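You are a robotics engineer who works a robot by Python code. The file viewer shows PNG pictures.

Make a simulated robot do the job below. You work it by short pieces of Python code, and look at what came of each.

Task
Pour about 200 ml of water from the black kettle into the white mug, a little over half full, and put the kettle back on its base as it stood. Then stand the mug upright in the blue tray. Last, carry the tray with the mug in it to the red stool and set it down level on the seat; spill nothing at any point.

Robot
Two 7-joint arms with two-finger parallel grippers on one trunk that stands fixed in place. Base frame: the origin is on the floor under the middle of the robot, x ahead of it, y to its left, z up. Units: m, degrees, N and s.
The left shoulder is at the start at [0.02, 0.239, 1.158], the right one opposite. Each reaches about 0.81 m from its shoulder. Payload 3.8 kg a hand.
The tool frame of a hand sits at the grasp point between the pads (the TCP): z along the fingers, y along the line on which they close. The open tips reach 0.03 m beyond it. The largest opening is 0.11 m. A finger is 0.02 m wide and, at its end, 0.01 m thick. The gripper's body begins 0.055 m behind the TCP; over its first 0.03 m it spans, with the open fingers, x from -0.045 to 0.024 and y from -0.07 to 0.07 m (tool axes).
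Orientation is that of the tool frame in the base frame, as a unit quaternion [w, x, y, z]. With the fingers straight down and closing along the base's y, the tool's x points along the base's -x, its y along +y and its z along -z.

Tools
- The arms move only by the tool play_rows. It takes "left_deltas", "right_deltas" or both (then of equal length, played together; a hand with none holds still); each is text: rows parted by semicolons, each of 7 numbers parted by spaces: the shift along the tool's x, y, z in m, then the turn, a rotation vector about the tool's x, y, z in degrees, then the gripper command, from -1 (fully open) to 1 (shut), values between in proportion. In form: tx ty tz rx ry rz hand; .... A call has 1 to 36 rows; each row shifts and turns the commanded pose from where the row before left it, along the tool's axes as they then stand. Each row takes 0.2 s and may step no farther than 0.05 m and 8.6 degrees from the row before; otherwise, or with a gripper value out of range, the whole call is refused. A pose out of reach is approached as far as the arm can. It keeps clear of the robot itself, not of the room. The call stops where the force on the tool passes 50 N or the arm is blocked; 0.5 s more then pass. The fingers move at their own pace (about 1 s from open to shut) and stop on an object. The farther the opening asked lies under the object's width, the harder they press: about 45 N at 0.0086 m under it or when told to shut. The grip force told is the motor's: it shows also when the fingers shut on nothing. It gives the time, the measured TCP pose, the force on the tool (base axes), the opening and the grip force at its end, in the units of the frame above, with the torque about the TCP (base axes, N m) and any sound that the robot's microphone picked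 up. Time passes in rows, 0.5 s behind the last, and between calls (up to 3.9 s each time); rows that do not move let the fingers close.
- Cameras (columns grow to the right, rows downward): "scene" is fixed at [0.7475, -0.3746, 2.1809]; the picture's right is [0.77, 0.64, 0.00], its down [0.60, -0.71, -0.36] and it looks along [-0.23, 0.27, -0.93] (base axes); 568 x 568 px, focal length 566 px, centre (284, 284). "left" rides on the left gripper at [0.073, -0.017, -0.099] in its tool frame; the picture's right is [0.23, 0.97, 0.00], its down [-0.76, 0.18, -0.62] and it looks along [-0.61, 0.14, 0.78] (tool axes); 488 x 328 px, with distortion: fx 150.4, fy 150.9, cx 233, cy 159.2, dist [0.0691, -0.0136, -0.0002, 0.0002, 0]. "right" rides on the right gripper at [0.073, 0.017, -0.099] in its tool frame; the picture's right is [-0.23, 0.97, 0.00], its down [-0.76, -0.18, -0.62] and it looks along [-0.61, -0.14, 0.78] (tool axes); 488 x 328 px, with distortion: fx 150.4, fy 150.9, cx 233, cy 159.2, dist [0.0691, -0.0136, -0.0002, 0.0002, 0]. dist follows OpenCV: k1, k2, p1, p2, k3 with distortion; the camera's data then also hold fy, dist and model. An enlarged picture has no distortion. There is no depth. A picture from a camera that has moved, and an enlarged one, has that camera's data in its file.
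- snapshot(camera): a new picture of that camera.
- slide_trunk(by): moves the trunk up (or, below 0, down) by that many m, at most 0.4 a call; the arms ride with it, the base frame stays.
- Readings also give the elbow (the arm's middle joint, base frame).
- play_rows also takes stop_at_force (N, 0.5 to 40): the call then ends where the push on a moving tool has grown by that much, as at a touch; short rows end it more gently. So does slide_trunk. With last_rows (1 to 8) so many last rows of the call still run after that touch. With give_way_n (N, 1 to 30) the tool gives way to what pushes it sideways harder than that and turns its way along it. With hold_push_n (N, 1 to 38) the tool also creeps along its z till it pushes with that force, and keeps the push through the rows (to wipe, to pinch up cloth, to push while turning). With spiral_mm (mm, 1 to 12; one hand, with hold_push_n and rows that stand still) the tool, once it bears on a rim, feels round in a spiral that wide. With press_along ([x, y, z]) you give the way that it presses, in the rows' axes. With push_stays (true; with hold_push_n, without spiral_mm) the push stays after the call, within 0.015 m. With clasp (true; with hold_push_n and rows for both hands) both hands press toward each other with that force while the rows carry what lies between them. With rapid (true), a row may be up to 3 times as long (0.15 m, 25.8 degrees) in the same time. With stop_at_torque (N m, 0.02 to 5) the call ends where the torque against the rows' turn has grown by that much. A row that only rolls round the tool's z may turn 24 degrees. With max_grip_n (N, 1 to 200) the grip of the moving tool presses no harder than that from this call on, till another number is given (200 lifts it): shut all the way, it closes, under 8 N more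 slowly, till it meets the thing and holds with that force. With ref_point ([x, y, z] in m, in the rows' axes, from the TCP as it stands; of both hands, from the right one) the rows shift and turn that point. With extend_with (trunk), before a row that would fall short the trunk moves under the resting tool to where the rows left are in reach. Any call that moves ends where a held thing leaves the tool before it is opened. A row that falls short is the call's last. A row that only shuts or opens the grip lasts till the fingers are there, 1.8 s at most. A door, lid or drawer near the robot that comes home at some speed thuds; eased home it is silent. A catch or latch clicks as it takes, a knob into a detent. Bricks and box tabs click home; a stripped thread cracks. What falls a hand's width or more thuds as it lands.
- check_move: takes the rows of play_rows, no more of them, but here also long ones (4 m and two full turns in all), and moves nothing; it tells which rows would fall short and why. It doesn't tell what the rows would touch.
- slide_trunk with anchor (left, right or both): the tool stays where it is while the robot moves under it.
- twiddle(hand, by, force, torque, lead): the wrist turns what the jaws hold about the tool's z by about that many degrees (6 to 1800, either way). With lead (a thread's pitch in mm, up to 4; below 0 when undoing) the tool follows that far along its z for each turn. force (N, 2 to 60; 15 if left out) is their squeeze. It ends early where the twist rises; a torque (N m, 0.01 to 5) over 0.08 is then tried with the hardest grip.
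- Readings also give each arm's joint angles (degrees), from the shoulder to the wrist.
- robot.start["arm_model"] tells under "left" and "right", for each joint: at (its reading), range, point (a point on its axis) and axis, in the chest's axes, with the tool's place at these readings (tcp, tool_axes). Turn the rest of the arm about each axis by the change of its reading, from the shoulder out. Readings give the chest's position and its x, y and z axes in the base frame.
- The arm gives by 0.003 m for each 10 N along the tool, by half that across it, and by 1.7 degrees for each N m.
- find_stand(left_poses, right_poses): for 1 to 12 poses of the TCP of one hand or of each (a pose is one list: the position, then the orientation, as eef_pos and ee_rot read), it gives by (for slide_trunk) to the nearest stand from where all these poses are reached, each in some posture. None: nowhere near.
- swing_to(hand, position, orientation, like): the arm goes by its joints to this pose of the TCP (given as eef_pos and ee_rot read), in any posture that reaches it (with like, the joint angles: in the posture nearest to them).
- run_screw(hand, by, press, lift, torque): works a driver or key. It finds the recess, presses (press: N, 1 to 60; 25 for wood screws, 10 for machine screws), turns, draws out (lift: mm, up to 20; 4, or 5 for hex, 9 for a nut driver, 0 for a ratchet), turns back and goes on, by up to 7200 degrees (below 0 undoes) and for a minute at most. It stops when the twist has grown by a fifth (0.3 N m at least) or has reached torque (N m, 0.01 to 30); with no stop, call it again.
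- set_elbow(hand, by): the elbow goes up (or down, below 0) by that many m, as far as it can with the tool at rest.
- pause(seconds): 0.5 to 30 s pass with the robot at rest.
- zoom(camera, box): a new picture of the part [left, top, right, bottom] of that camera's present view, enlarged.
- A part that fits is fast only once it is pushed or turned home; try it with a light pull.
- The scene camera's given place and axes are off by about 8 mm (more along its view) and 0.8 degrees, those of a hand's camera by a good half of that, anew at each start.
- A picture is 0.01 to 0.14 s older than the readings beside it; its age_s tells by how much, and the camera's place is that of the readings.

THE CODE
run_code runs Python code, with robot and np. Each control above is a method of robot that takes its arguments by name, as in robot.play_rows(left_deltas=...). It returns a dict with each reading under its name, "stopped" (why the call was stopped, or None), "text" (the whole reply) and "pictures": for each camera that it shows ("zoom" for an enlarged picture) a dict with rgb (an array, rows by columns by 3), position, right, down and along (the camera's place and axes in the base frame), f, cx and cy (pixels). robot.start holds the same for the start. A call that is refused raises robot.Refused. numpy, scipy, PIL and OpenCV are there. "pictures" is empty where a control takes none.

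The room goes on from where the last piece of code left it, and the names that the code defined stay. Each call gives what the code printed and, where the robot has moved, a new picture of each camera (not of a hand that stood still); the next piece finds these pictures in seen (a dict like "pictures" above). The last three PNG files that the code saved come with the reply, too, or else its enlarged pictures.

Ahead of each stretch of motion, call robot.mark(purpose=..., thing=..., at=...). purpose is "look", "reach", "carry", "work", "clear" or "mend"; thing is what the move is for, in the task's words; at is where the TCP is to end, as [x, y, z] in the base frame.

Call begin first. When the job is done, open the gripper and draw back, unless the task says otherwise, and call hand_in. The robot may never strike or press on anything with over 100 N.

Request:
begin()

```text
The code runs in /workdir/runs/start0.
clock: 0.0
left_eef_pos: [0.3023, 0.3681, 1.1681]
left_ee_rot: [0.0, -0.001, 1.0, -0.001]
left_wrist_force: [-0.3, 0.5, -0.6]
left_ft_torque: [-0.01, -0.03, 0.0]
left_width: 0.11
left_grip_force: 0.1
left_joint angles: [1.4, 119.3, 20.1, 118.4, 125.8, -92.9, 34.4]
left_elbow: [0.0445, 0.5149, 1.3222]
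right_eef_pos: [0.4194, 0.0477, 1.1132]
right_ee_rot: [-0.001, 0.0, 1.0, 0.001]
right_wrist_force: [0.2, -0.6, 0.0]
right_ft_torque: [-0.02, -0.01, 0.01]
right_width: 0.11
right_grip_force: 0.1
right_joint angles: [97.1, 2.5, -72.3, 80.3, -85.8, 108.8, -100.3]
right_elbow: [0.3398, -0.2239, 1.2083]
trunk travel left (down, up): [-0.254, 0.316]
chest position: [-0.0006, 0.0011, 1.1579]
chest axes: [[1.0, 0.0002, 0.0], [-0.0002, 1.0, 0.0], [0.0, 0.0, 1.0]]
at 0 s; pictures: scene, right, left
```

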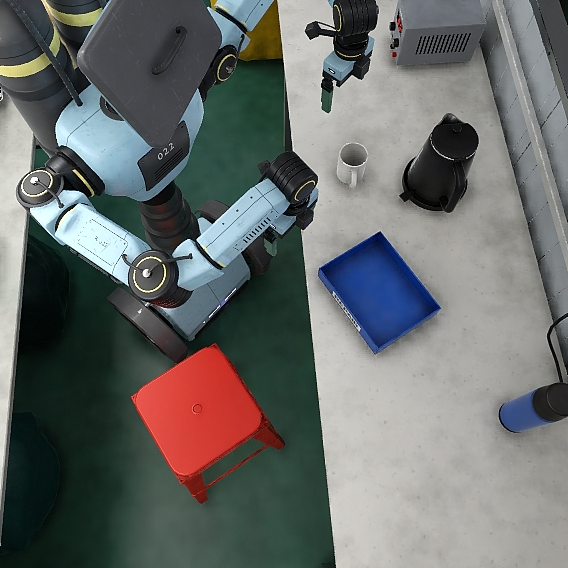

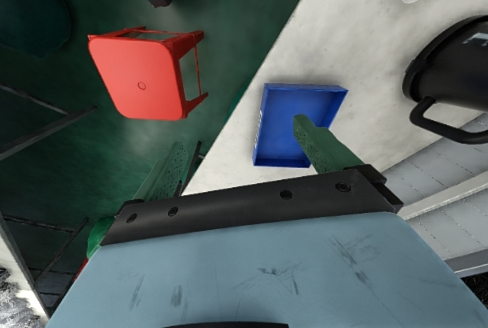

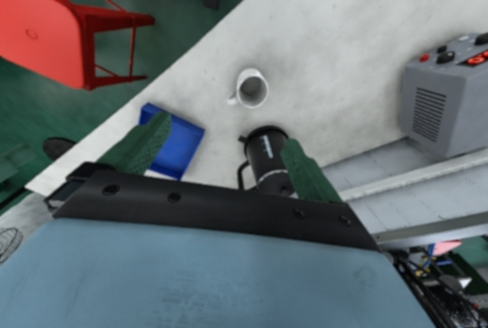

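```python
from PIL import Image
import json
print(robot.start.keys())
print(robot.start['arm_model'])
for k,v in robot.start['pictures'].items():
    print(k,{a:b for a,b in v.items() if a!='rgb'})
Z={}
def zm(name,cam,box):
    r=robot.zoom(camera=cam,box=box)
    p=r['pictures']['zoom']; Z[name]=p
    Image.fromarray(p['rgb']).save(name+'.png')
    print(name,p['rgb'].shape,{a:b for a,b in p.items() if a!='rgb'})
    return p
zm('s_kettle','scene',[385,105,495,215])
zm('s_mug','scene',[305,120,400,215])
zm('s_tray','scene',[305,220,450,365])
```

```text
dict_keys(['stopped', 'text', 'clock', 'left_eef_pos', 'left_ee_rot', 'left_wrist_force', 'left_ft_torque', 'left_width', 'left_grip_force', 'left_joint angles', 'left_elbow', 'right_eef_pos', 'right_ee_rot', 'right_wrist_force', 'right_ft_torque', 'right_width', 'right_grip_force', 'right_joint angles', 'right_elbow', 'trunk travel left (down, up)', 'chest position', 'chest axes', 'pictures', 'arm_model'])
{'left': {'at': [1.4, 119.34, 20.11, 118.45, 125.79, -92.87, 34.41], 'range': [[-66.0, 170.0], [-23.0, 147.0], [-147.0, 147.0], [2.0, 144.0], [-164.0, 164.0], [-115.0, 115.0], [-172.0, 172.0]], 'point': [[0.02, 0.1698, 0.0], [0.02, 0.2388, 0.0], [0.0188, 0.3231, 0.0474], [0.0437, 0.5149, 0.1675], [0.135, 0.4815, 0.1896], [0.3019, 0.3675, 0.1997], [0.3019, 0.3675, 0.1447]], 'axis': [[0.0, -1.0, 0.0], [0.9997, 0.0, 0.0245], [0.012, -0.8717, -0.4899], [0.3637, 0.4602, -0.8099], [-0.8247, 0.5634, -0.0503], [-0.5641, -0.8257, -0.0004], [-0.0003, -0.0002, 1.0]], 'slides': [False, False, False, False, False, False, False], 'tcp': [0.302, 0.3675, 0.0097], 'tool_axes': [[-1.0, -0.0012, -0.0003], [-0.0012, 1.0, 0.0002], [0.0003, 0.0002, -1.0]]}, 'right': {'at': [97.07, 2.47, -72.31, 80.35, -85.76, 108.84, -100.31], 'range': [[-66.0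, 170.0], [-23.0, 147.0], [-147.0, 147.0], [2.0, 144.0], [-164.0, 164.0], [-115.0, 115.0], [-172.0, 172.0]], 'point': [[0.02, -0.1698, 0.0], [0.02, -0.2388, 0.0], [0.1159, -0.243, 0.0119], [0.3397, -0.2245, 0.0487], [0.3848, -0.1418, 0.0815], [0.4191, 0.0466, 0.1469], [0.4191, 0.0466, 0.0919]], 'axis': [[0.0, -1.0, 0.0], [0.1231, 0.0, -0.9924], [0.9915, -0.043, 0.123], [-0.1303, -0.3035, 0.9439], [0.1695, 0.9312, 0.3228], [-0.9838, 0.179, 0.0001], [-0.0001, -0.0001, -1.0]], 'slides': [False, False, False, False, False, False, False], 'tcp': [0.4191, 0.0466, -0.0431], 'tool_axes': [[-1.0, 0.0, 0.0001], [0.0, 1.0, -0.0001], [-0.0001, -0.0001, -1.0]]}}
scene {'position': array([ 0.7475, -0.3746,  2.1809]), 'right': array([0.7655, 0.6434, 0.    ]), 'down': array([ 0.6005, -0.7144, -0.3592]), 'along': array([-0.2311,  0.2749, -0.9333]), 'f': 566.0, 'cx': 284.0, 'cy': 284.0, 'age_s': 0.073}
right {'position': array([0.3451, 0.064 , 1.2139]), 'right': array([ 2.291e-01,  9.734e-01, -4.000e-04]), 'down': array([ 0.7616, -0.1789,  0.6229]), 'along': array([ 0.6062, -0.1431, -0.7823]), 'f': 150.4, 'cx': 233.0, 'cy': 159.2, 'fy': 150.9, 'dist': array([ 0.0691, -0.0136, -0.0002,  0.0002,  0.    ]), 'model': 'radial', 'age_s': 0.1}
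left {'position': array([0.2285, 0.3491, 1.2652]), 'right': array([-2.278e-01,  9.737e-01,  3.000e-04]), 'down': array([0.761 , 0.1778, 0.6239]), 'along': array([ 0.6074,  0.1424, -0.7815]), 'f': 150.4, 'cx': 233.0, 'cy': 159.2, 'fy': 150.9, 'dist': array([ 0.0691, -0.0136, -0.0002,  0.0002,  0.    ]), 'model': 'radial', 'age_s': 0.079}
s_kettle (568, 568, 3) {'position': array([ 0.7475, -0.3746,  2.1809]), 'right': array([0.7655, 0.6434, 0.    ]), 'down': array([ 0.6005, -0.7144, -0.3592]), 'along': array([-0.2311,  0.2749, -0.9333]), 'f': 2922.5, 'cx': -521.5, 'cy': 924.3, 'age_s': 0.073}
s_mug (568, 568, 3) {'position': array([ 0.7475, -0.3746,  2.1809]), 'right': array([0.7655, 0.6434, 0.    ]), 'down': array([ 0.6005, -0.7144, -0.3592]), 'along': array([-0.2311,  0.2749, -0.9333]), 'f': 3383.9, 'cx': -125.6, 'cy': 980.5, 'age_s': 0.073}
s_tray (568, 568, 3) {'position': array([ 0.7475, -0.3746,  2.1809]), 'right': array([0.7655, 0.6434, 0.    ]), 'down': array([ 0.6005, -0.7144, -0.3592]), 'along': array([-0.2311,  0.2749, -0.9333]), 'f': 2217.1, 'cx': -82.3, 'cy': 250.7, 'age_s': 0.073}
at 0 s; pictures: s_kettle.png, s_mug.png, s_tray.png
```

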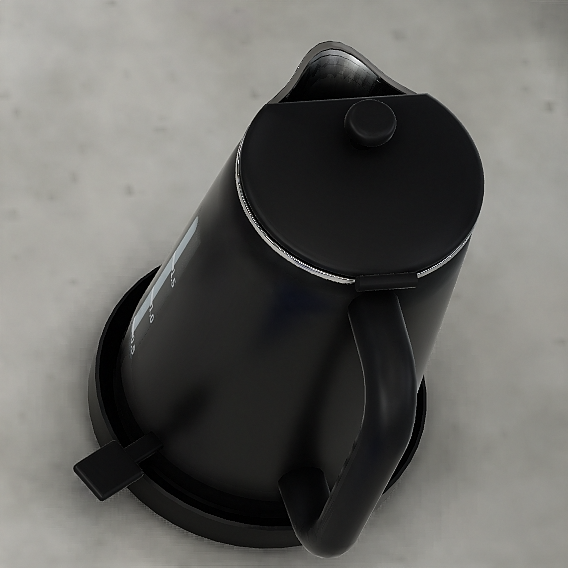

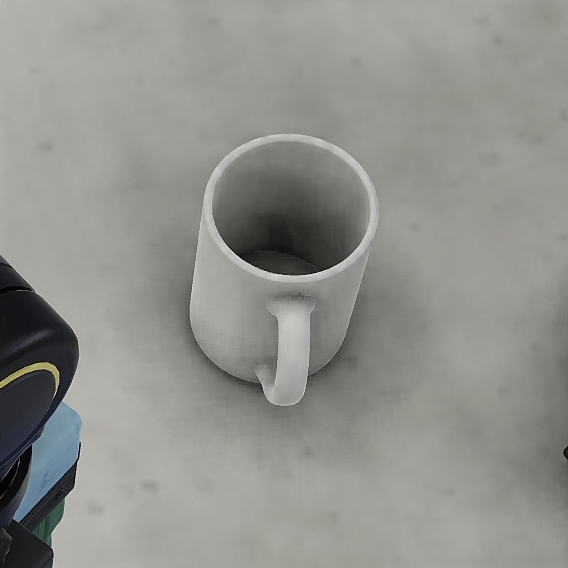

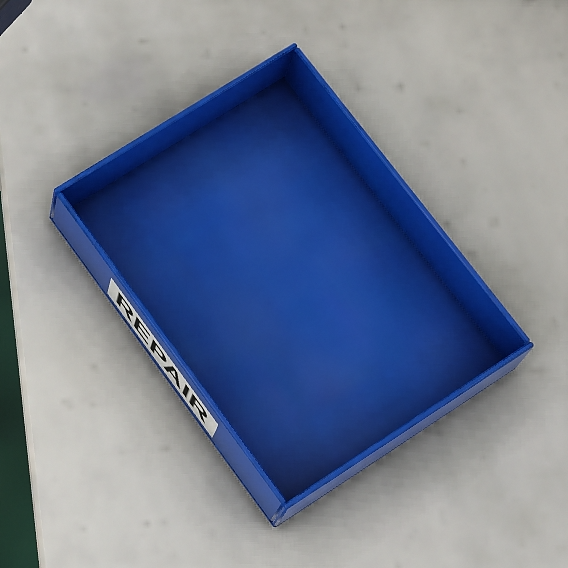

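```python
zm('l_kettle','left',[200,50,330,200])
zm('r_kettle','right',[380,0,488,170])
zm('r_tray','right',[235,65,365,185])
```

```text
l_kettle (327, 488, 3) {'position': array([0.2285, 0.3491, 1.2652]), 'right': array([-2.278e-01,  9.737e-01,  3.000e-04]), 'down': array([0.761 , 0.1778, 0.6239]), 'along': array([ 0.6074,  0.1424, -0.7815]), 'f': 338.1, 'cx': 174.7, 'cy': 236.7, 'age_s': 0.079}
r_kettle (327, 488, 3) {'position': array([0.3451, 0.064 , 1.2139]), 'right': array([ 2.291e-01,  9.734e-01, -4.000e-04]), 'down': array([ 0.7616, -0.1789,  0.6229]), 'along': array([ 0.6062, -0.1431, -0.7823]), 'f': 313.1, 'cx': -10.9, 'cy': 306.0, 'age_s': 0.1}
r_tray (327, 488, 3) {'position': array([0.3451, 0.064 , 1.2139]), 'right': array([ 2.291e-01,  9.734e-01, -4.000e-04]), 'down': array([ 0.7616, -0.1789,  0.6229]), 'along': array([ 0.6062, -0.1431, -0.7823]), 'f': 419.7, 'cx': 64.8, 'cy': 255.7, 'age_s': 0.1}
at 0 s; pictures: l_kettle.png, r_kettle.png, r_tray.png
```

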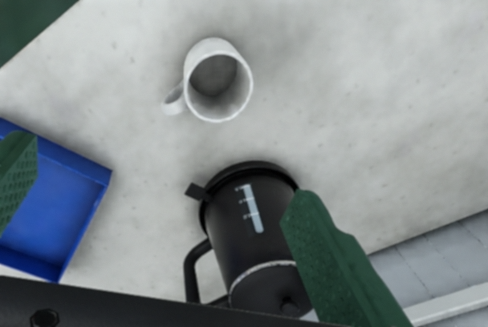

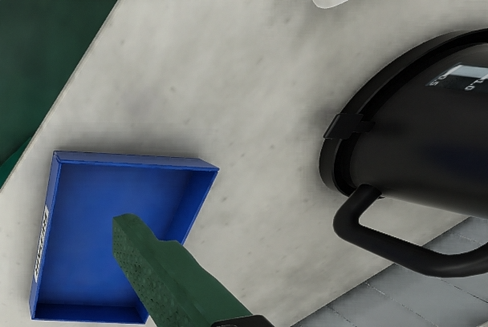

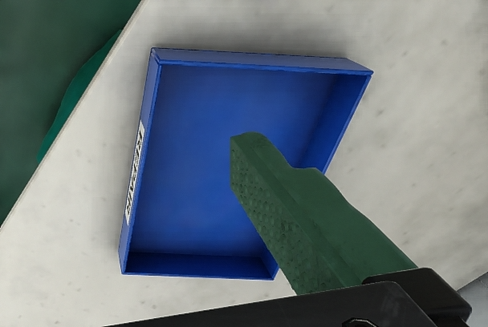

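```python
zm('s_stool','scene',[115,330,300,515])
zm('r_stool','right',[70,10,220,135])
zm('l_mug','left',[215,58,285,118])
```

```text
s_stool (568, 568, 3) {'position': array([ 0.7475, -0.3746,  2.1809]), 'right': array([0.7655, 0.6434, 0.    ]), 'down': array([ 0.6005, -0.7144, -0.3592]), 'along': array([-0.2311,  0.2749, -0.9333]), 'f': 1737.7, 'cx': 518.9, 'cy': -141.2, 'age_s': 0.073}
r_stool (327, 488, 3) {'position': array([0.3451, 0.064 , 1.2139]), 'right': array([ 2.291e-01,  9.734e-01, -4.000e-04]), 'down': array([ 0.7616, -0.1789,  0.6229]), 'along': array([ 0.6062, -0.1431, -0.7823]), 'f': 415.2, 'cx': 473.7, 'cy': 390.2, 'age_s': 0.1}
l_mug (327, 488, 3) {'position': array([0.2285, 0.3491, 1.2652]), 'right': array([-2.278e-01,  9.737e-01,  3.000e-04]), 'down': array([0.761 , 0.1778, 0.6239]), 'along': array([ 0.6074,  0.1424, -0.7815]), 'f': 854.9, 'cx': 148.9, 'cy': 557.6, 'age_s': 0.079}
at 0 s; pictures: s_stool.png, r_stool.png, l_mug.png
```

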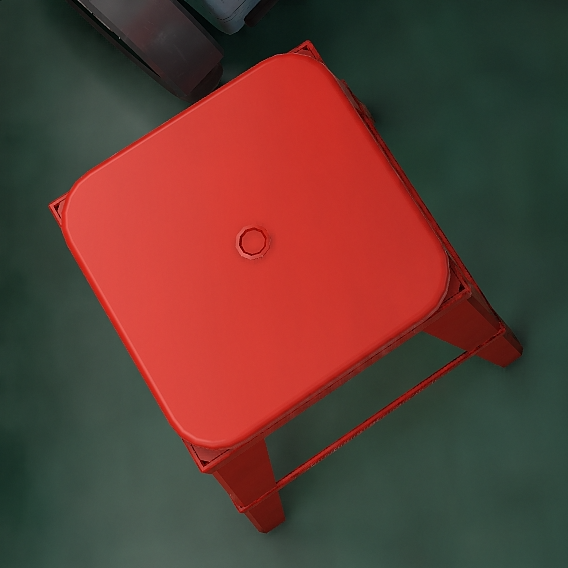

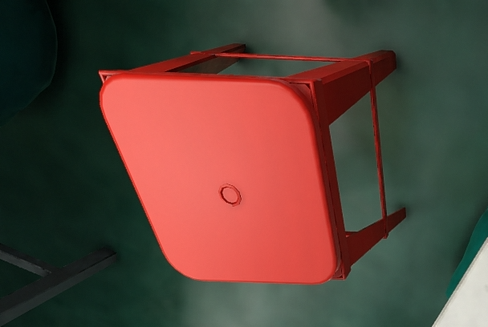

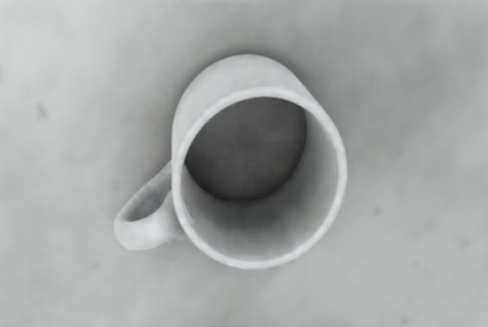

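```python
np.set_printoptions(precision=4,suppress=True)
def ray(p,u,v):
    if 'dist' in p and p.get('dist') is not None:
        import cv2
        K=np.array([[p['f'],0,p['cx']],[0,p['fy'],p['cy']],[0,0,1.]])
        x,y=cv2.undistortPointsIter(np.array([[[u,v]]],float),K,np.array(p['dist'],float),None,None,(3,100,1e-9))[0,0]
    else:
        x=(u-p['cx'])/p['f']; y=(v-p['cy'])/p['f']
    d=x*np.array(p['right'])+y*np.array(p['down'])+np.array(p['along'])
    return np.array(p['position']),d/np.linalg.norm(d)
def tri(*obs):
    A=np.zeros((3,3));b=np.zeros(3);R=[]
    for n,u,v in obs:
        o,d=ray(Z[n],u,v);R.append((o,d))
        M=np.eye(3)-np.outer(d,d);A+=M;b+=M@o
    X=np.linalg.solve(A,b)
    return X,[round(float(np.linalg.norm(np.cross(X-o,d))),4) for o,d in R]
def onz(n,u,v,z):
    o,d=ray(Z[n],u,v);return o+d*(z-o[2])/d[2]
def proj(n,X):
    p=Z[n];X=np.array(X,float);d=X-np.array(p['position'])
    x=d@np.array(p['right'])/(d@np.array(p['along']));y=d@np.array(p['down'])/(d@np.array(p['along']))
    if p.get('dist') is not None:
        k1,k2,p1,p2,k3=p['dist'];r2=x*x+y*y;s=1+k1*r2+k2*r2*r2
        x,y=x*s+2*p1*x*y+p2*(r2+2*x*x),y*s+p1*(r2+2*y*y)+2*p2*x*y
        return np.stack([x*p['f']+p['cx'],y*p['fy']+p['cy']],-1)
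    return np.stack([x*p['f']+p['cx'],y*p['f']+p['cy']],-1)
for k in ['scene','left','right']: Z[k+'0']=robot.start['pictures'][k]
print('tray A',tri(('s_tray',56,191),('r_tray',154,49)))
print('tray B',tri(('s_tray',295,45),('r_tray',373,72),('l_kettle',112,171)))
print('tray C',tri(('s_tray',532,345),('r_tray',273,279)))
print('tray D',tri(('s_tray',285,510),('r_tray',122,275)))
print('stool c',tri(('s_stool',253,241),('r_stool',230,194)))
print('mug c',tri(('s_mug',290.5,208),('l_mug',259.5,178)))
print('knob',tri(('s_kettle',372,119),('l_kettle',289,308)))
print('switch',tri(('s_kettle',108,470),('l_kettle',194,191),('r_kettle',338,126)))
```

```text
tray A (array([0.4502, 0.1218, 0.8066]), [0.0011, 0.0011])
tray B (array([0.5054, 0.3152, 0.7973]), [0.0032, 0.0129, 0.0153])
tray C (array([0.757 , 0.2399, 0.8086]), [0.0026, 0.0026])
tray D (array([0.7014, 0.0492, 0.8112]), [0.0054, 0.0054])
stool c (array([ 0.4062, -0.3383,  0.5368]), [0.0108, 0.0108])
mug c (array([0.3217, 0.4235, 0.8627]), [0.0029, 0.0029])
knob (array([0.5175, 0.5665, 0.997 ]), [0.0058, 0.0058])
switch (array([0.4967, 0.4457, 0.7993]), [0.0049, 0.0041, 0.0031])
at 0 s; pictures: none, as the robot has not moved
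```

```python
import cv2
def show(name,scale=2,gamma=1.0,out=None,pts=None,grid=False):
    im=Z[name]['rgb'].astype(float)/255
    im=(im**gamma*255).astype(np.uint8)
    im=cv2.resize(im,None,fx=scale,fy=scale,interpolation=cv2.INTER_CUBIC)
    im=np.ascontiguousarray(im)
    if pts is not None:
        for P in pts:
            for u,v in np.atleast_2d(P):
                if abs(u)<5000 and abs(v)<5000: cv2.circle(im,(int(round((u)*scale)),int(round((v)*scale))),1,(255,0,0),-1)
    Image.fromarray(im).save((out or name)+'.png')
def zq(name,cam,box):
    r=robot.zoom(camera=cam,box=box); Z[name]=r['pictures']['zoom']
zq('r_handle','right',[398,70,488,160]); show('r_handle',2,0.5)
zq('l_k2','left',[225,115,310,200]); show('l_k2',2,0.5)
show('s_kettle',2,0.5)
```

```text
at 0 s; pictures: r_handle.png, l_k2.png, s_kettle.png
```

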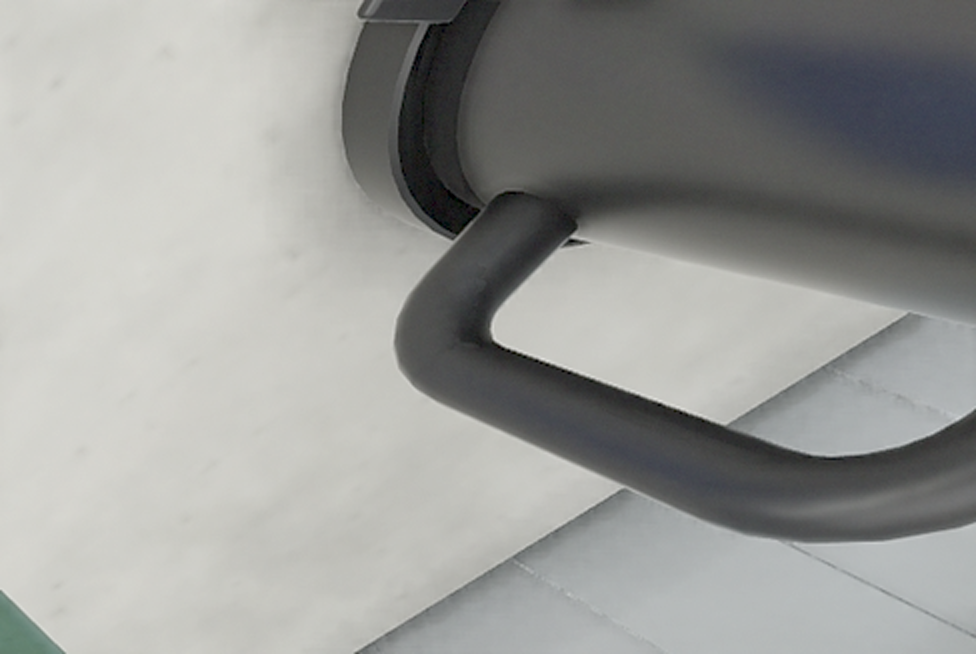

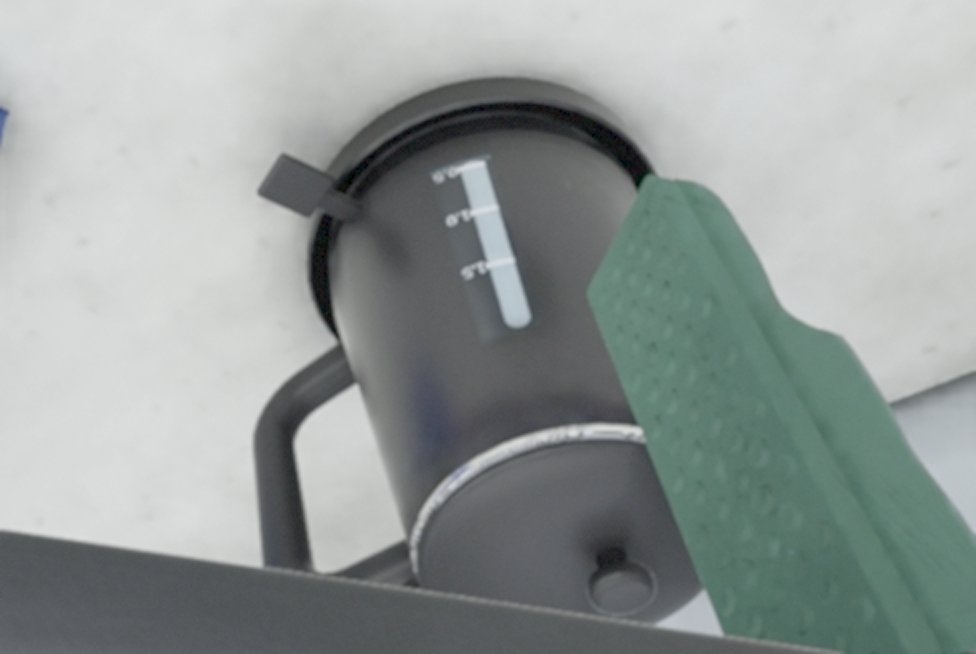

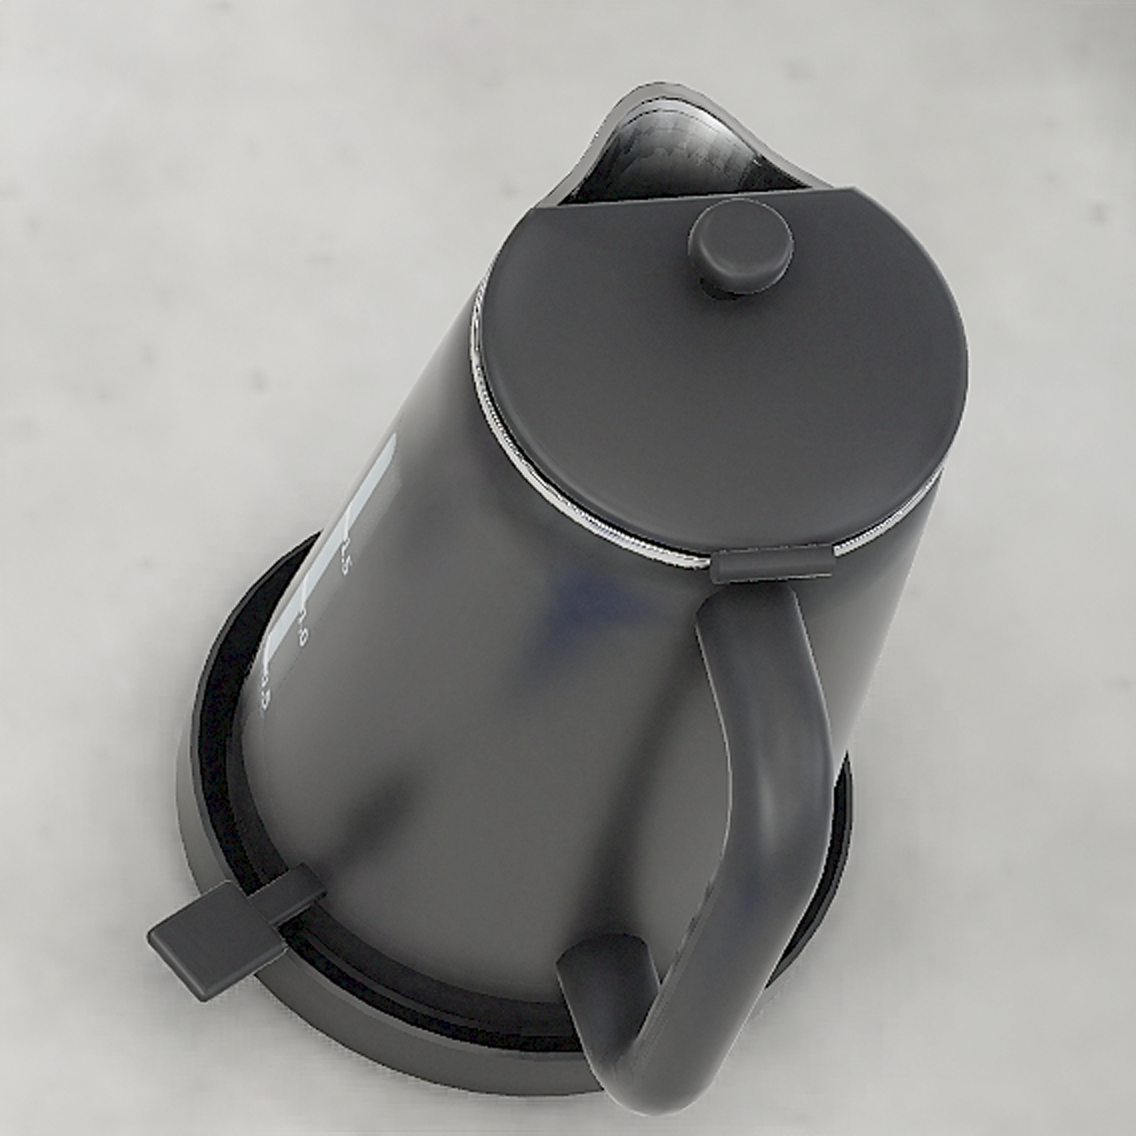

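```python
from scipy.spatial.transform import Rotation as Rot
def q2R(q): return Rot.from_quat([q[1],q[2],q[3],q[0]]).as_matrix()
def R2q(R):
    q=Rot.from_matrix(R).as_quat(); return [float(q[3]),float(q[0]),float(q[1]),float(q[2])]
def fingerpts(pos,q,w):
    R=q2R(q);P=[]
    for s in (-1,1):
        for x in (-.01,.01):
            for y in (w/2,w/2+.01):
                P.append(np.array(pos)+R@np.array([x,s*y,0.03]))
    return np.array(P)
S=robot.start
FL=fingerpts(S['left_eef_pos'],S['left_ee_rot'],.11);FR=fingerpts(S['right_eef_pos'],S['right_ee_rot'],.11)
zq('s_lf','scene',[295,30,390,125]); show('s_lf',2,0.7,pts=[proj('s_lf',FL)])
zq('s_rf','scene',[240,175,335,270]); show('s_rf',2,0.7,pts=[proj('s_rf',FR)])
show('right0',2,0.7,pts=[proj('right0',FR)])
```

```text
at 0 s; pictures: s_lf.png, s_rf.png, right0.png
```

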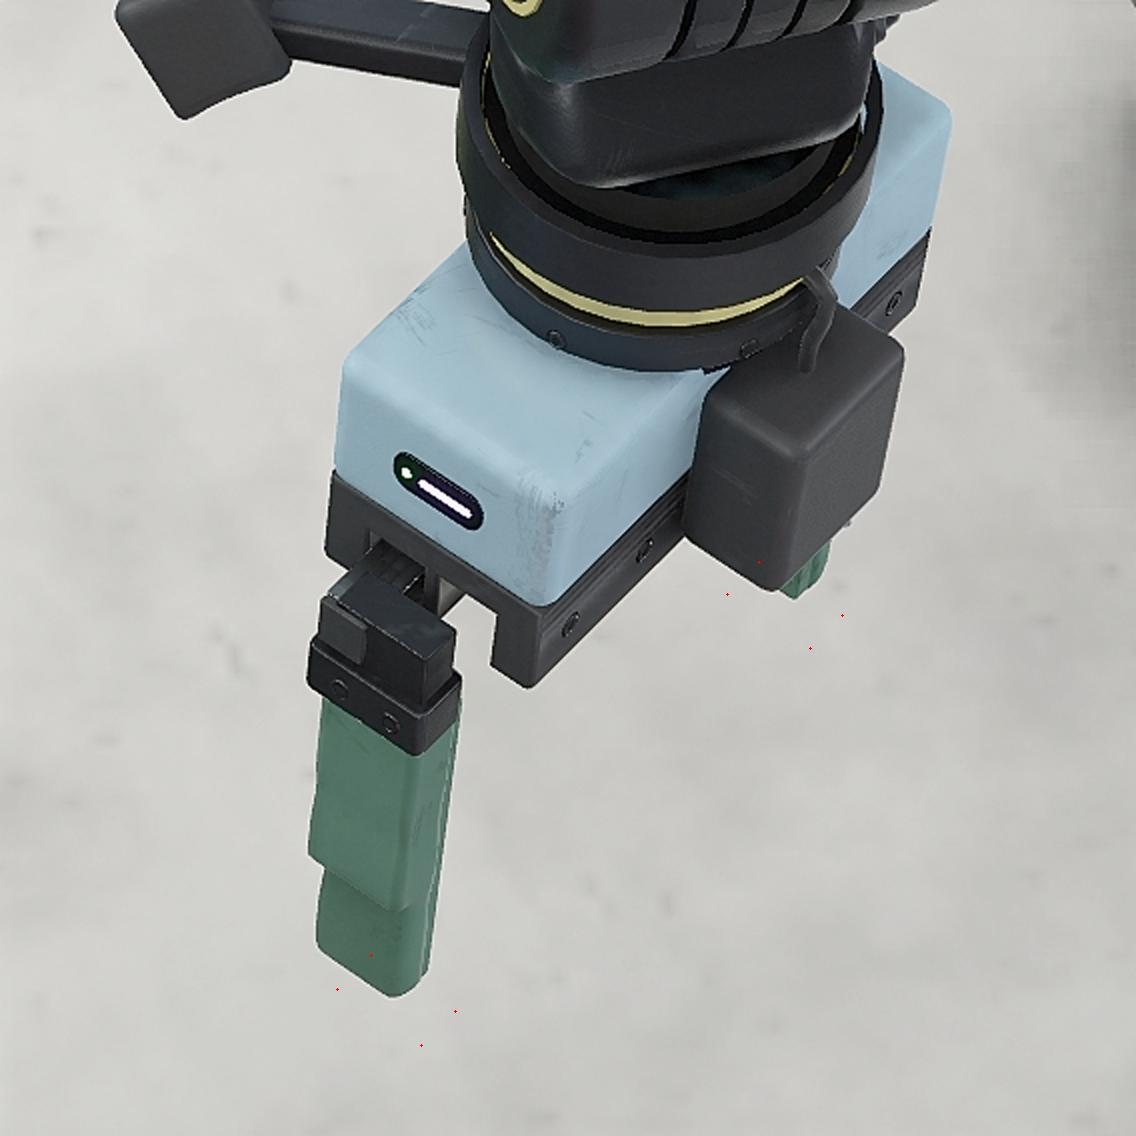

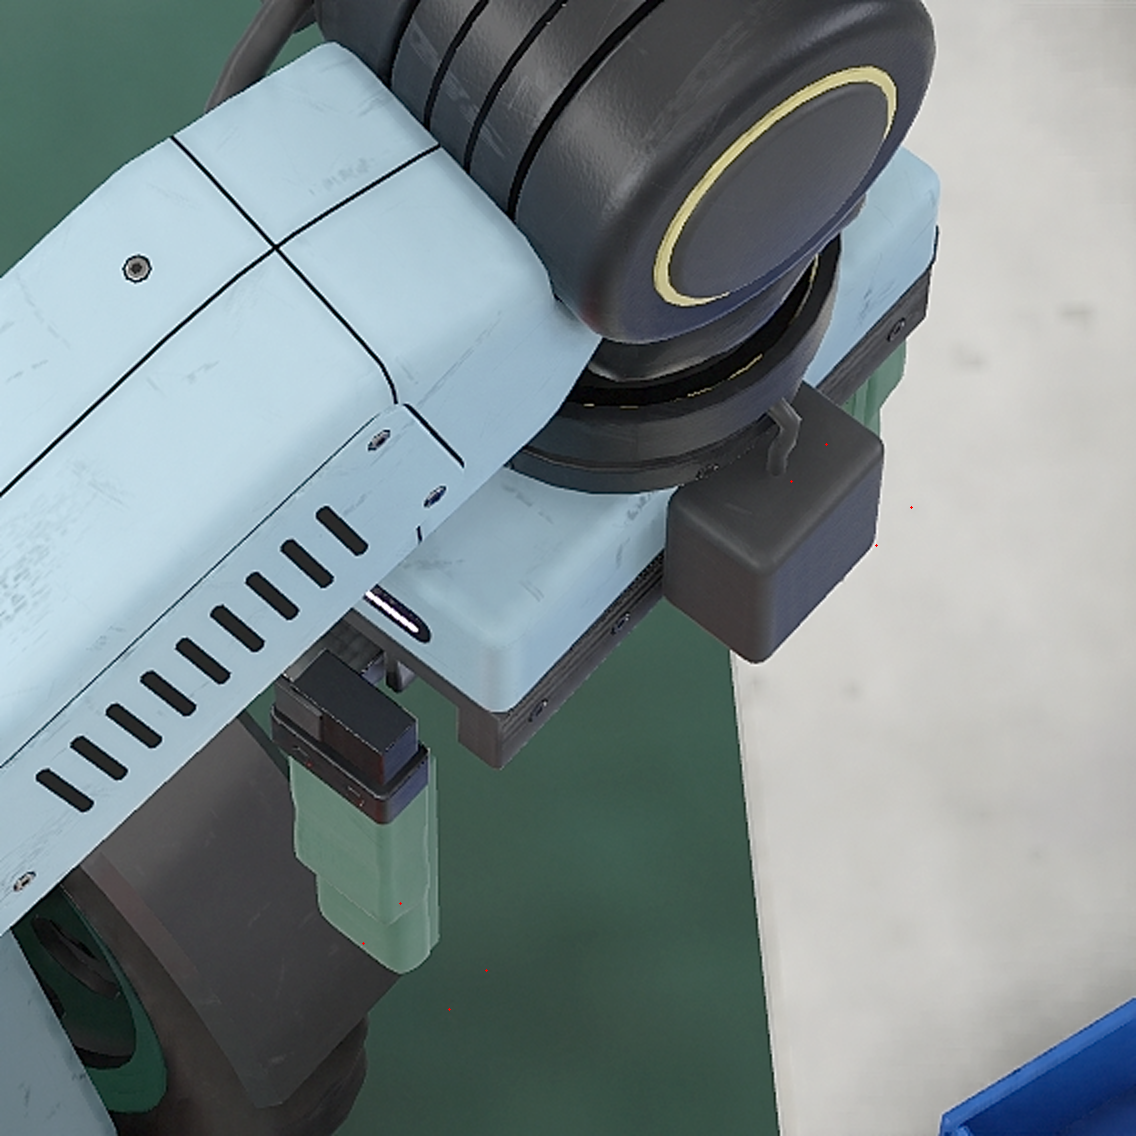

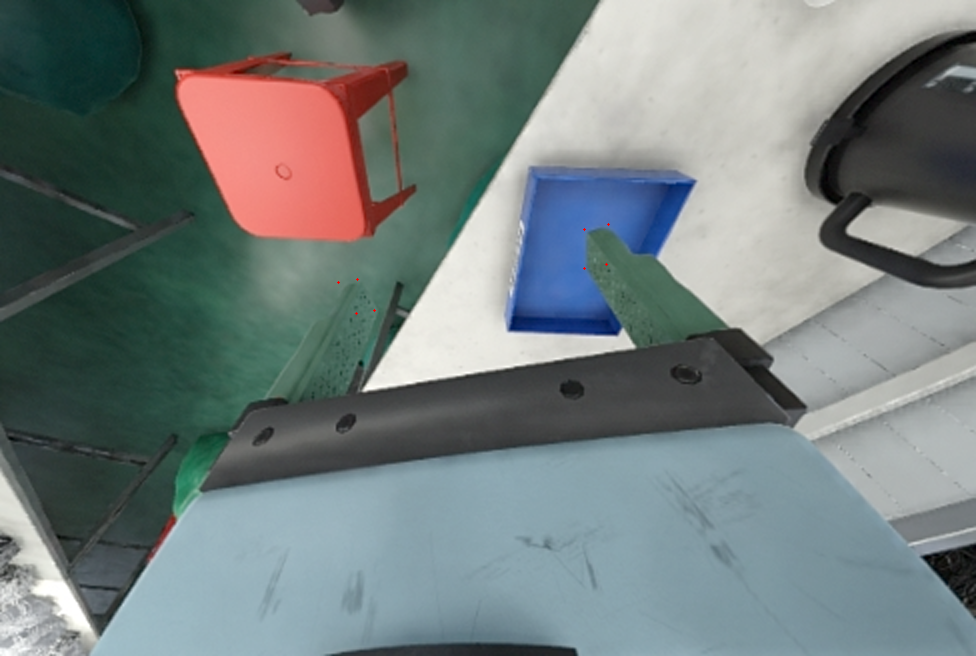

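```python
zq('l_stool','left',[0,0,165,105]); show('l_stool',2,0.8)
zq('l_tray','left',[115,90,225,190]); show('l_tray',2,0.7)
show('r_stool',2,0.8)
```

```text
at 0 s; pictures: l_stool.png, l_tray.png, r_stool.png
```

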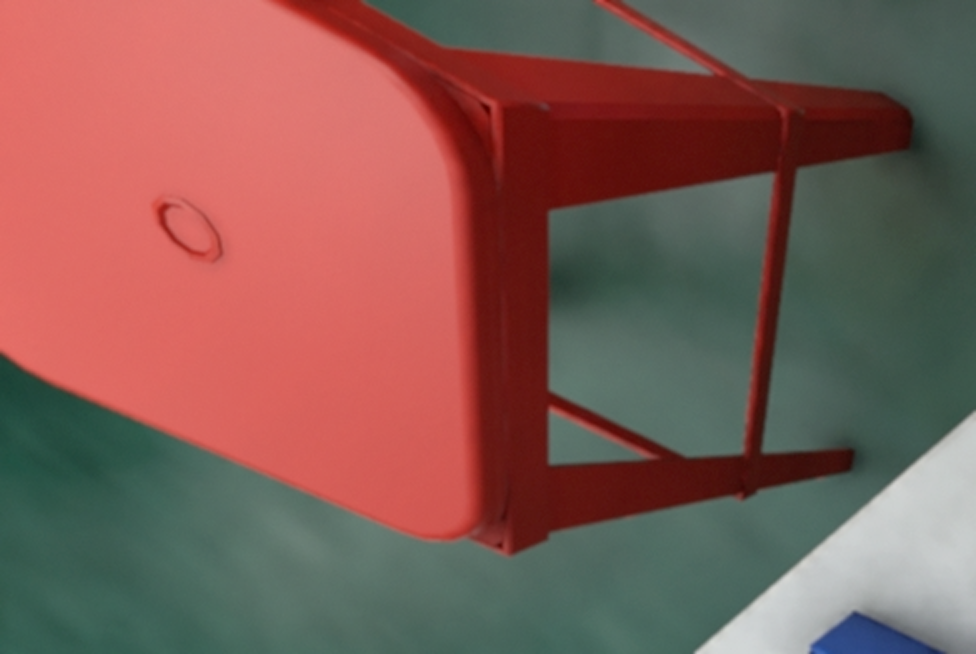

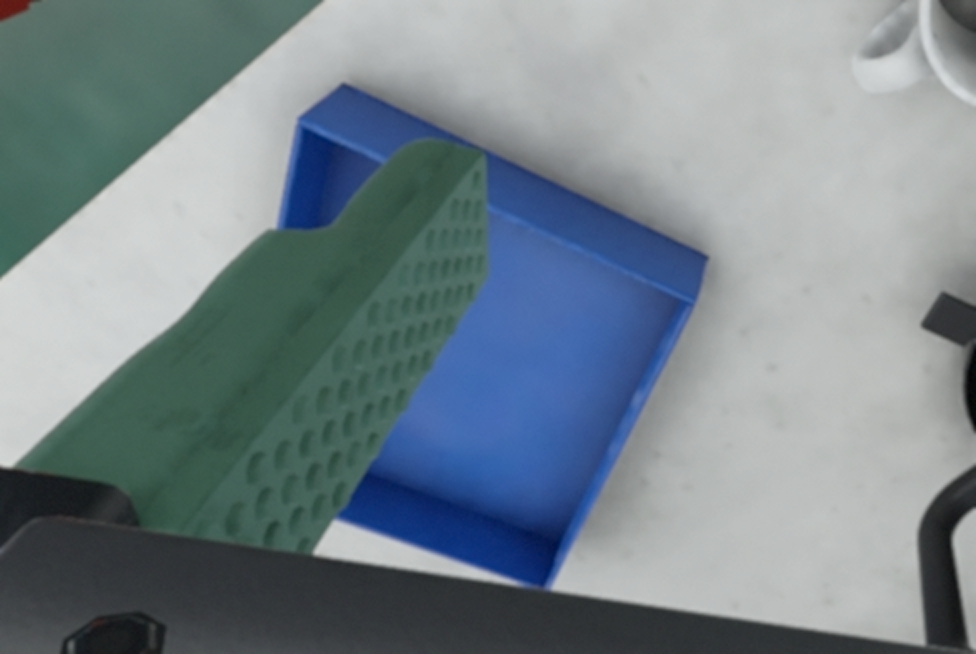

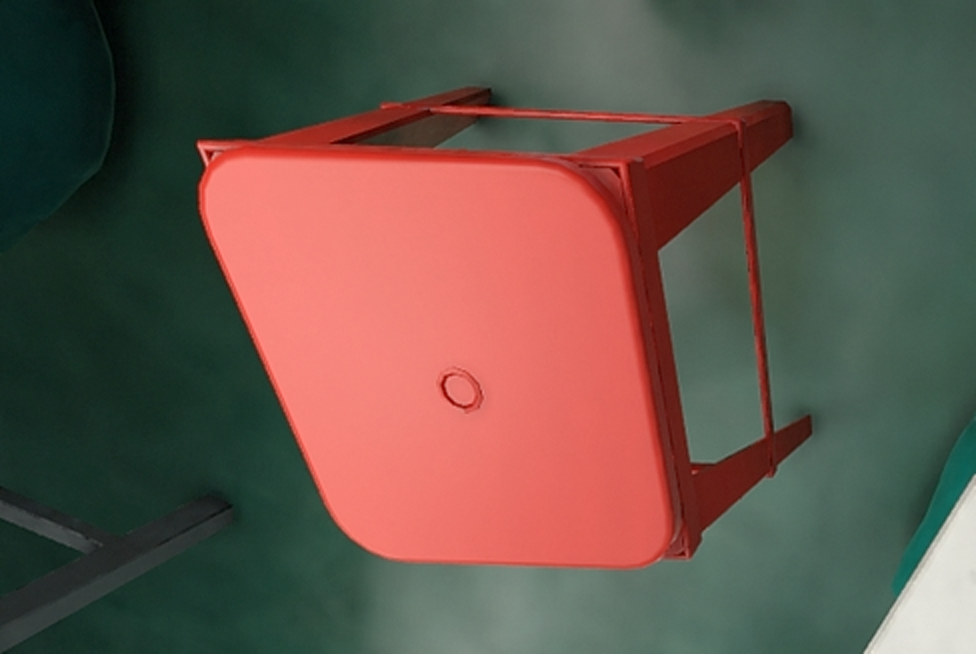

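```python
show('r_tray',2,0.7); show('s_tray',2,0.7)
zq('r_sw','right',[395,0,488,100]); show('r_sw',2,0.5)
```

```text
at 0 s; pictures: r_tray.png, s_tray.png, r_sw.png
```

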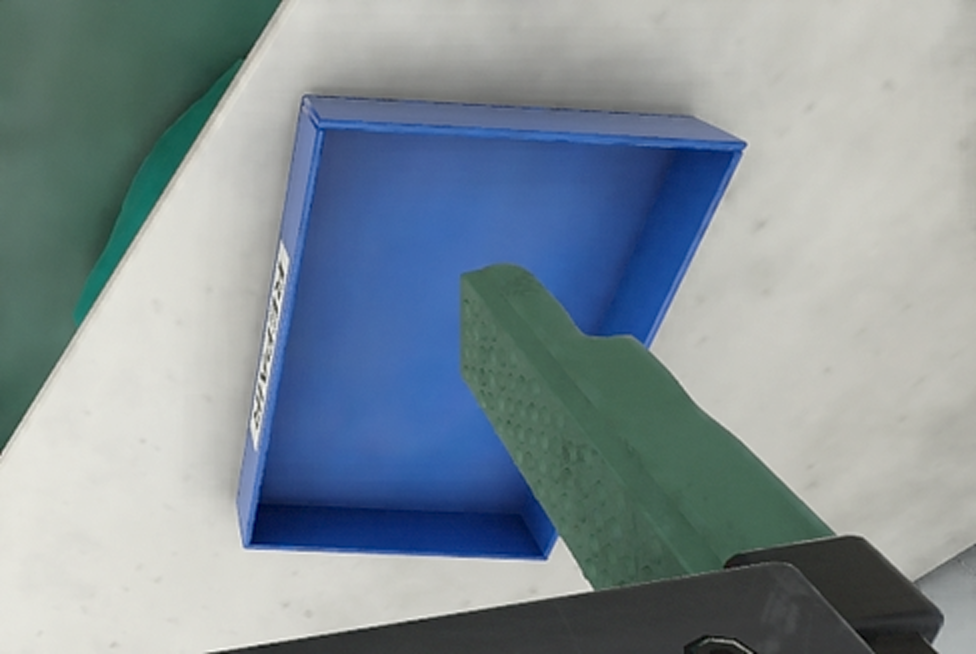

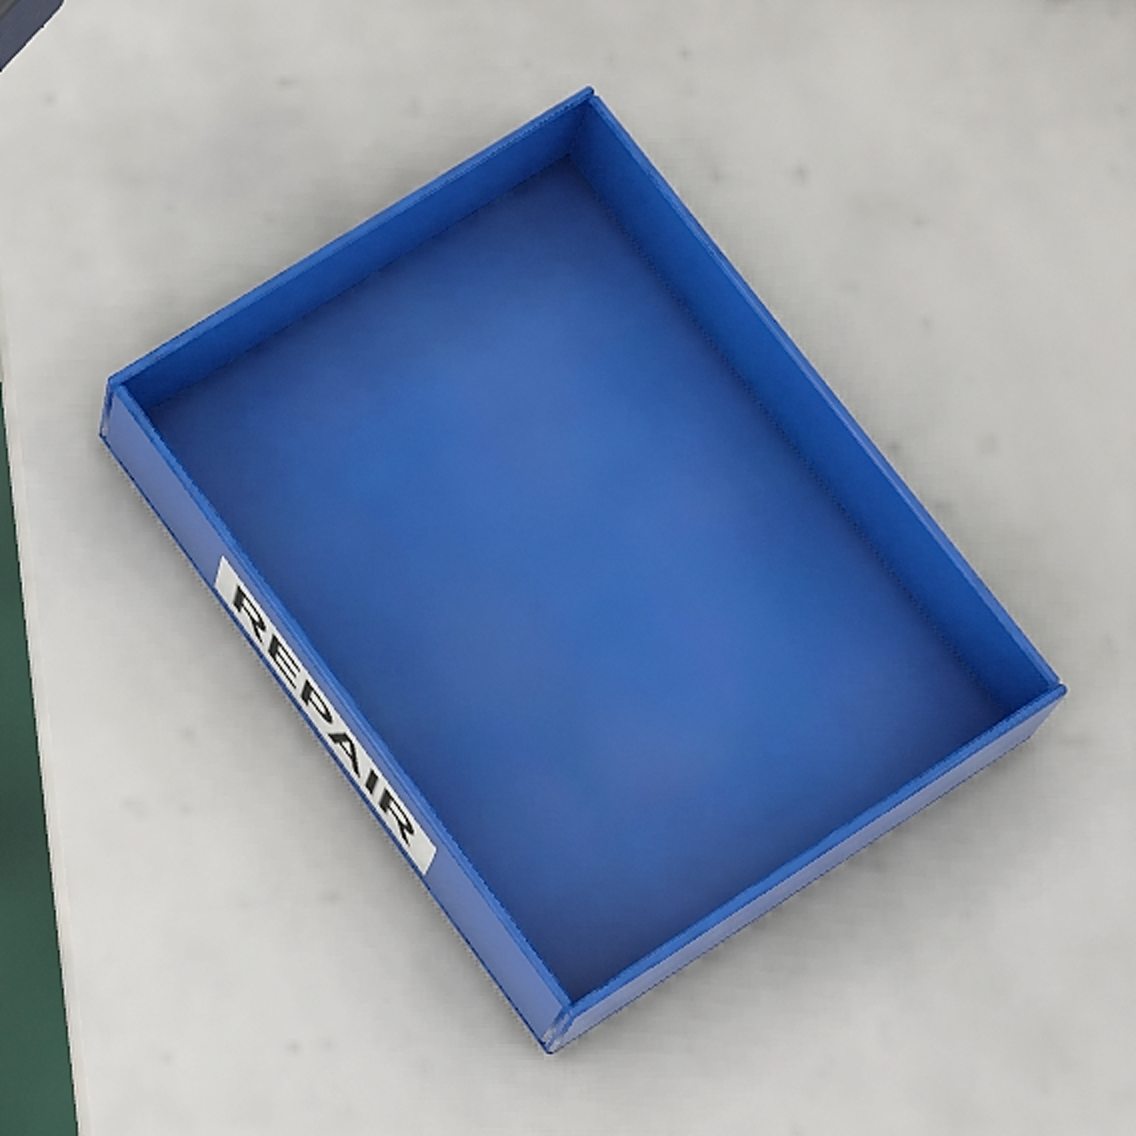

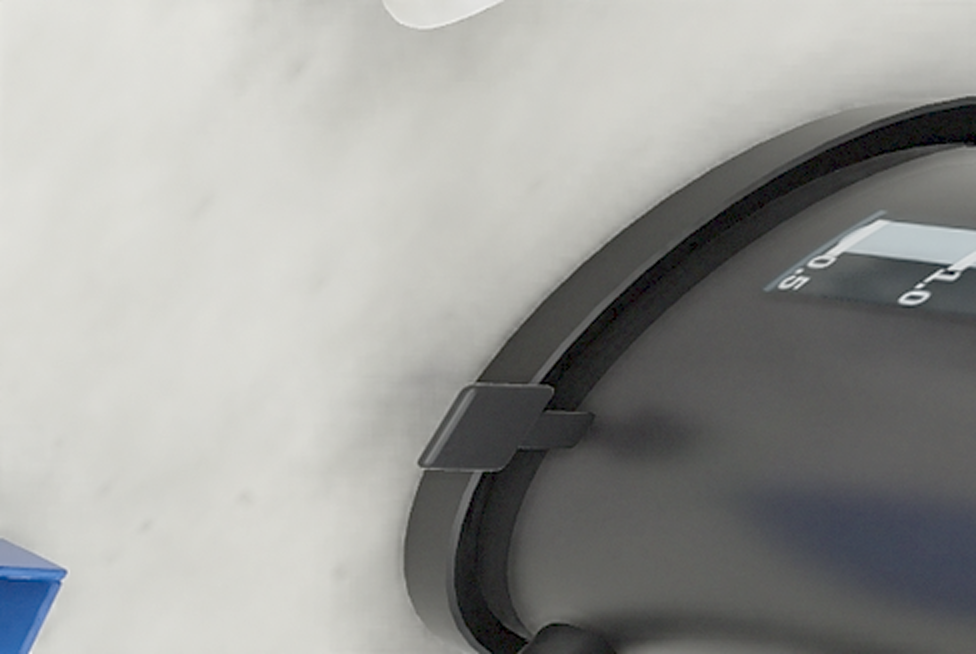

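```python
zq('s_box','scene',[380,0,495,115]); show('s_box',2,0.7)
zq('l_box','left',[385,25,488,165]); show('l_box',2,0.7)
show('s_stool',2,0.7)
```

```text
at 0 s; pictures: s_box.png, l_box.png, s_stool.png
```

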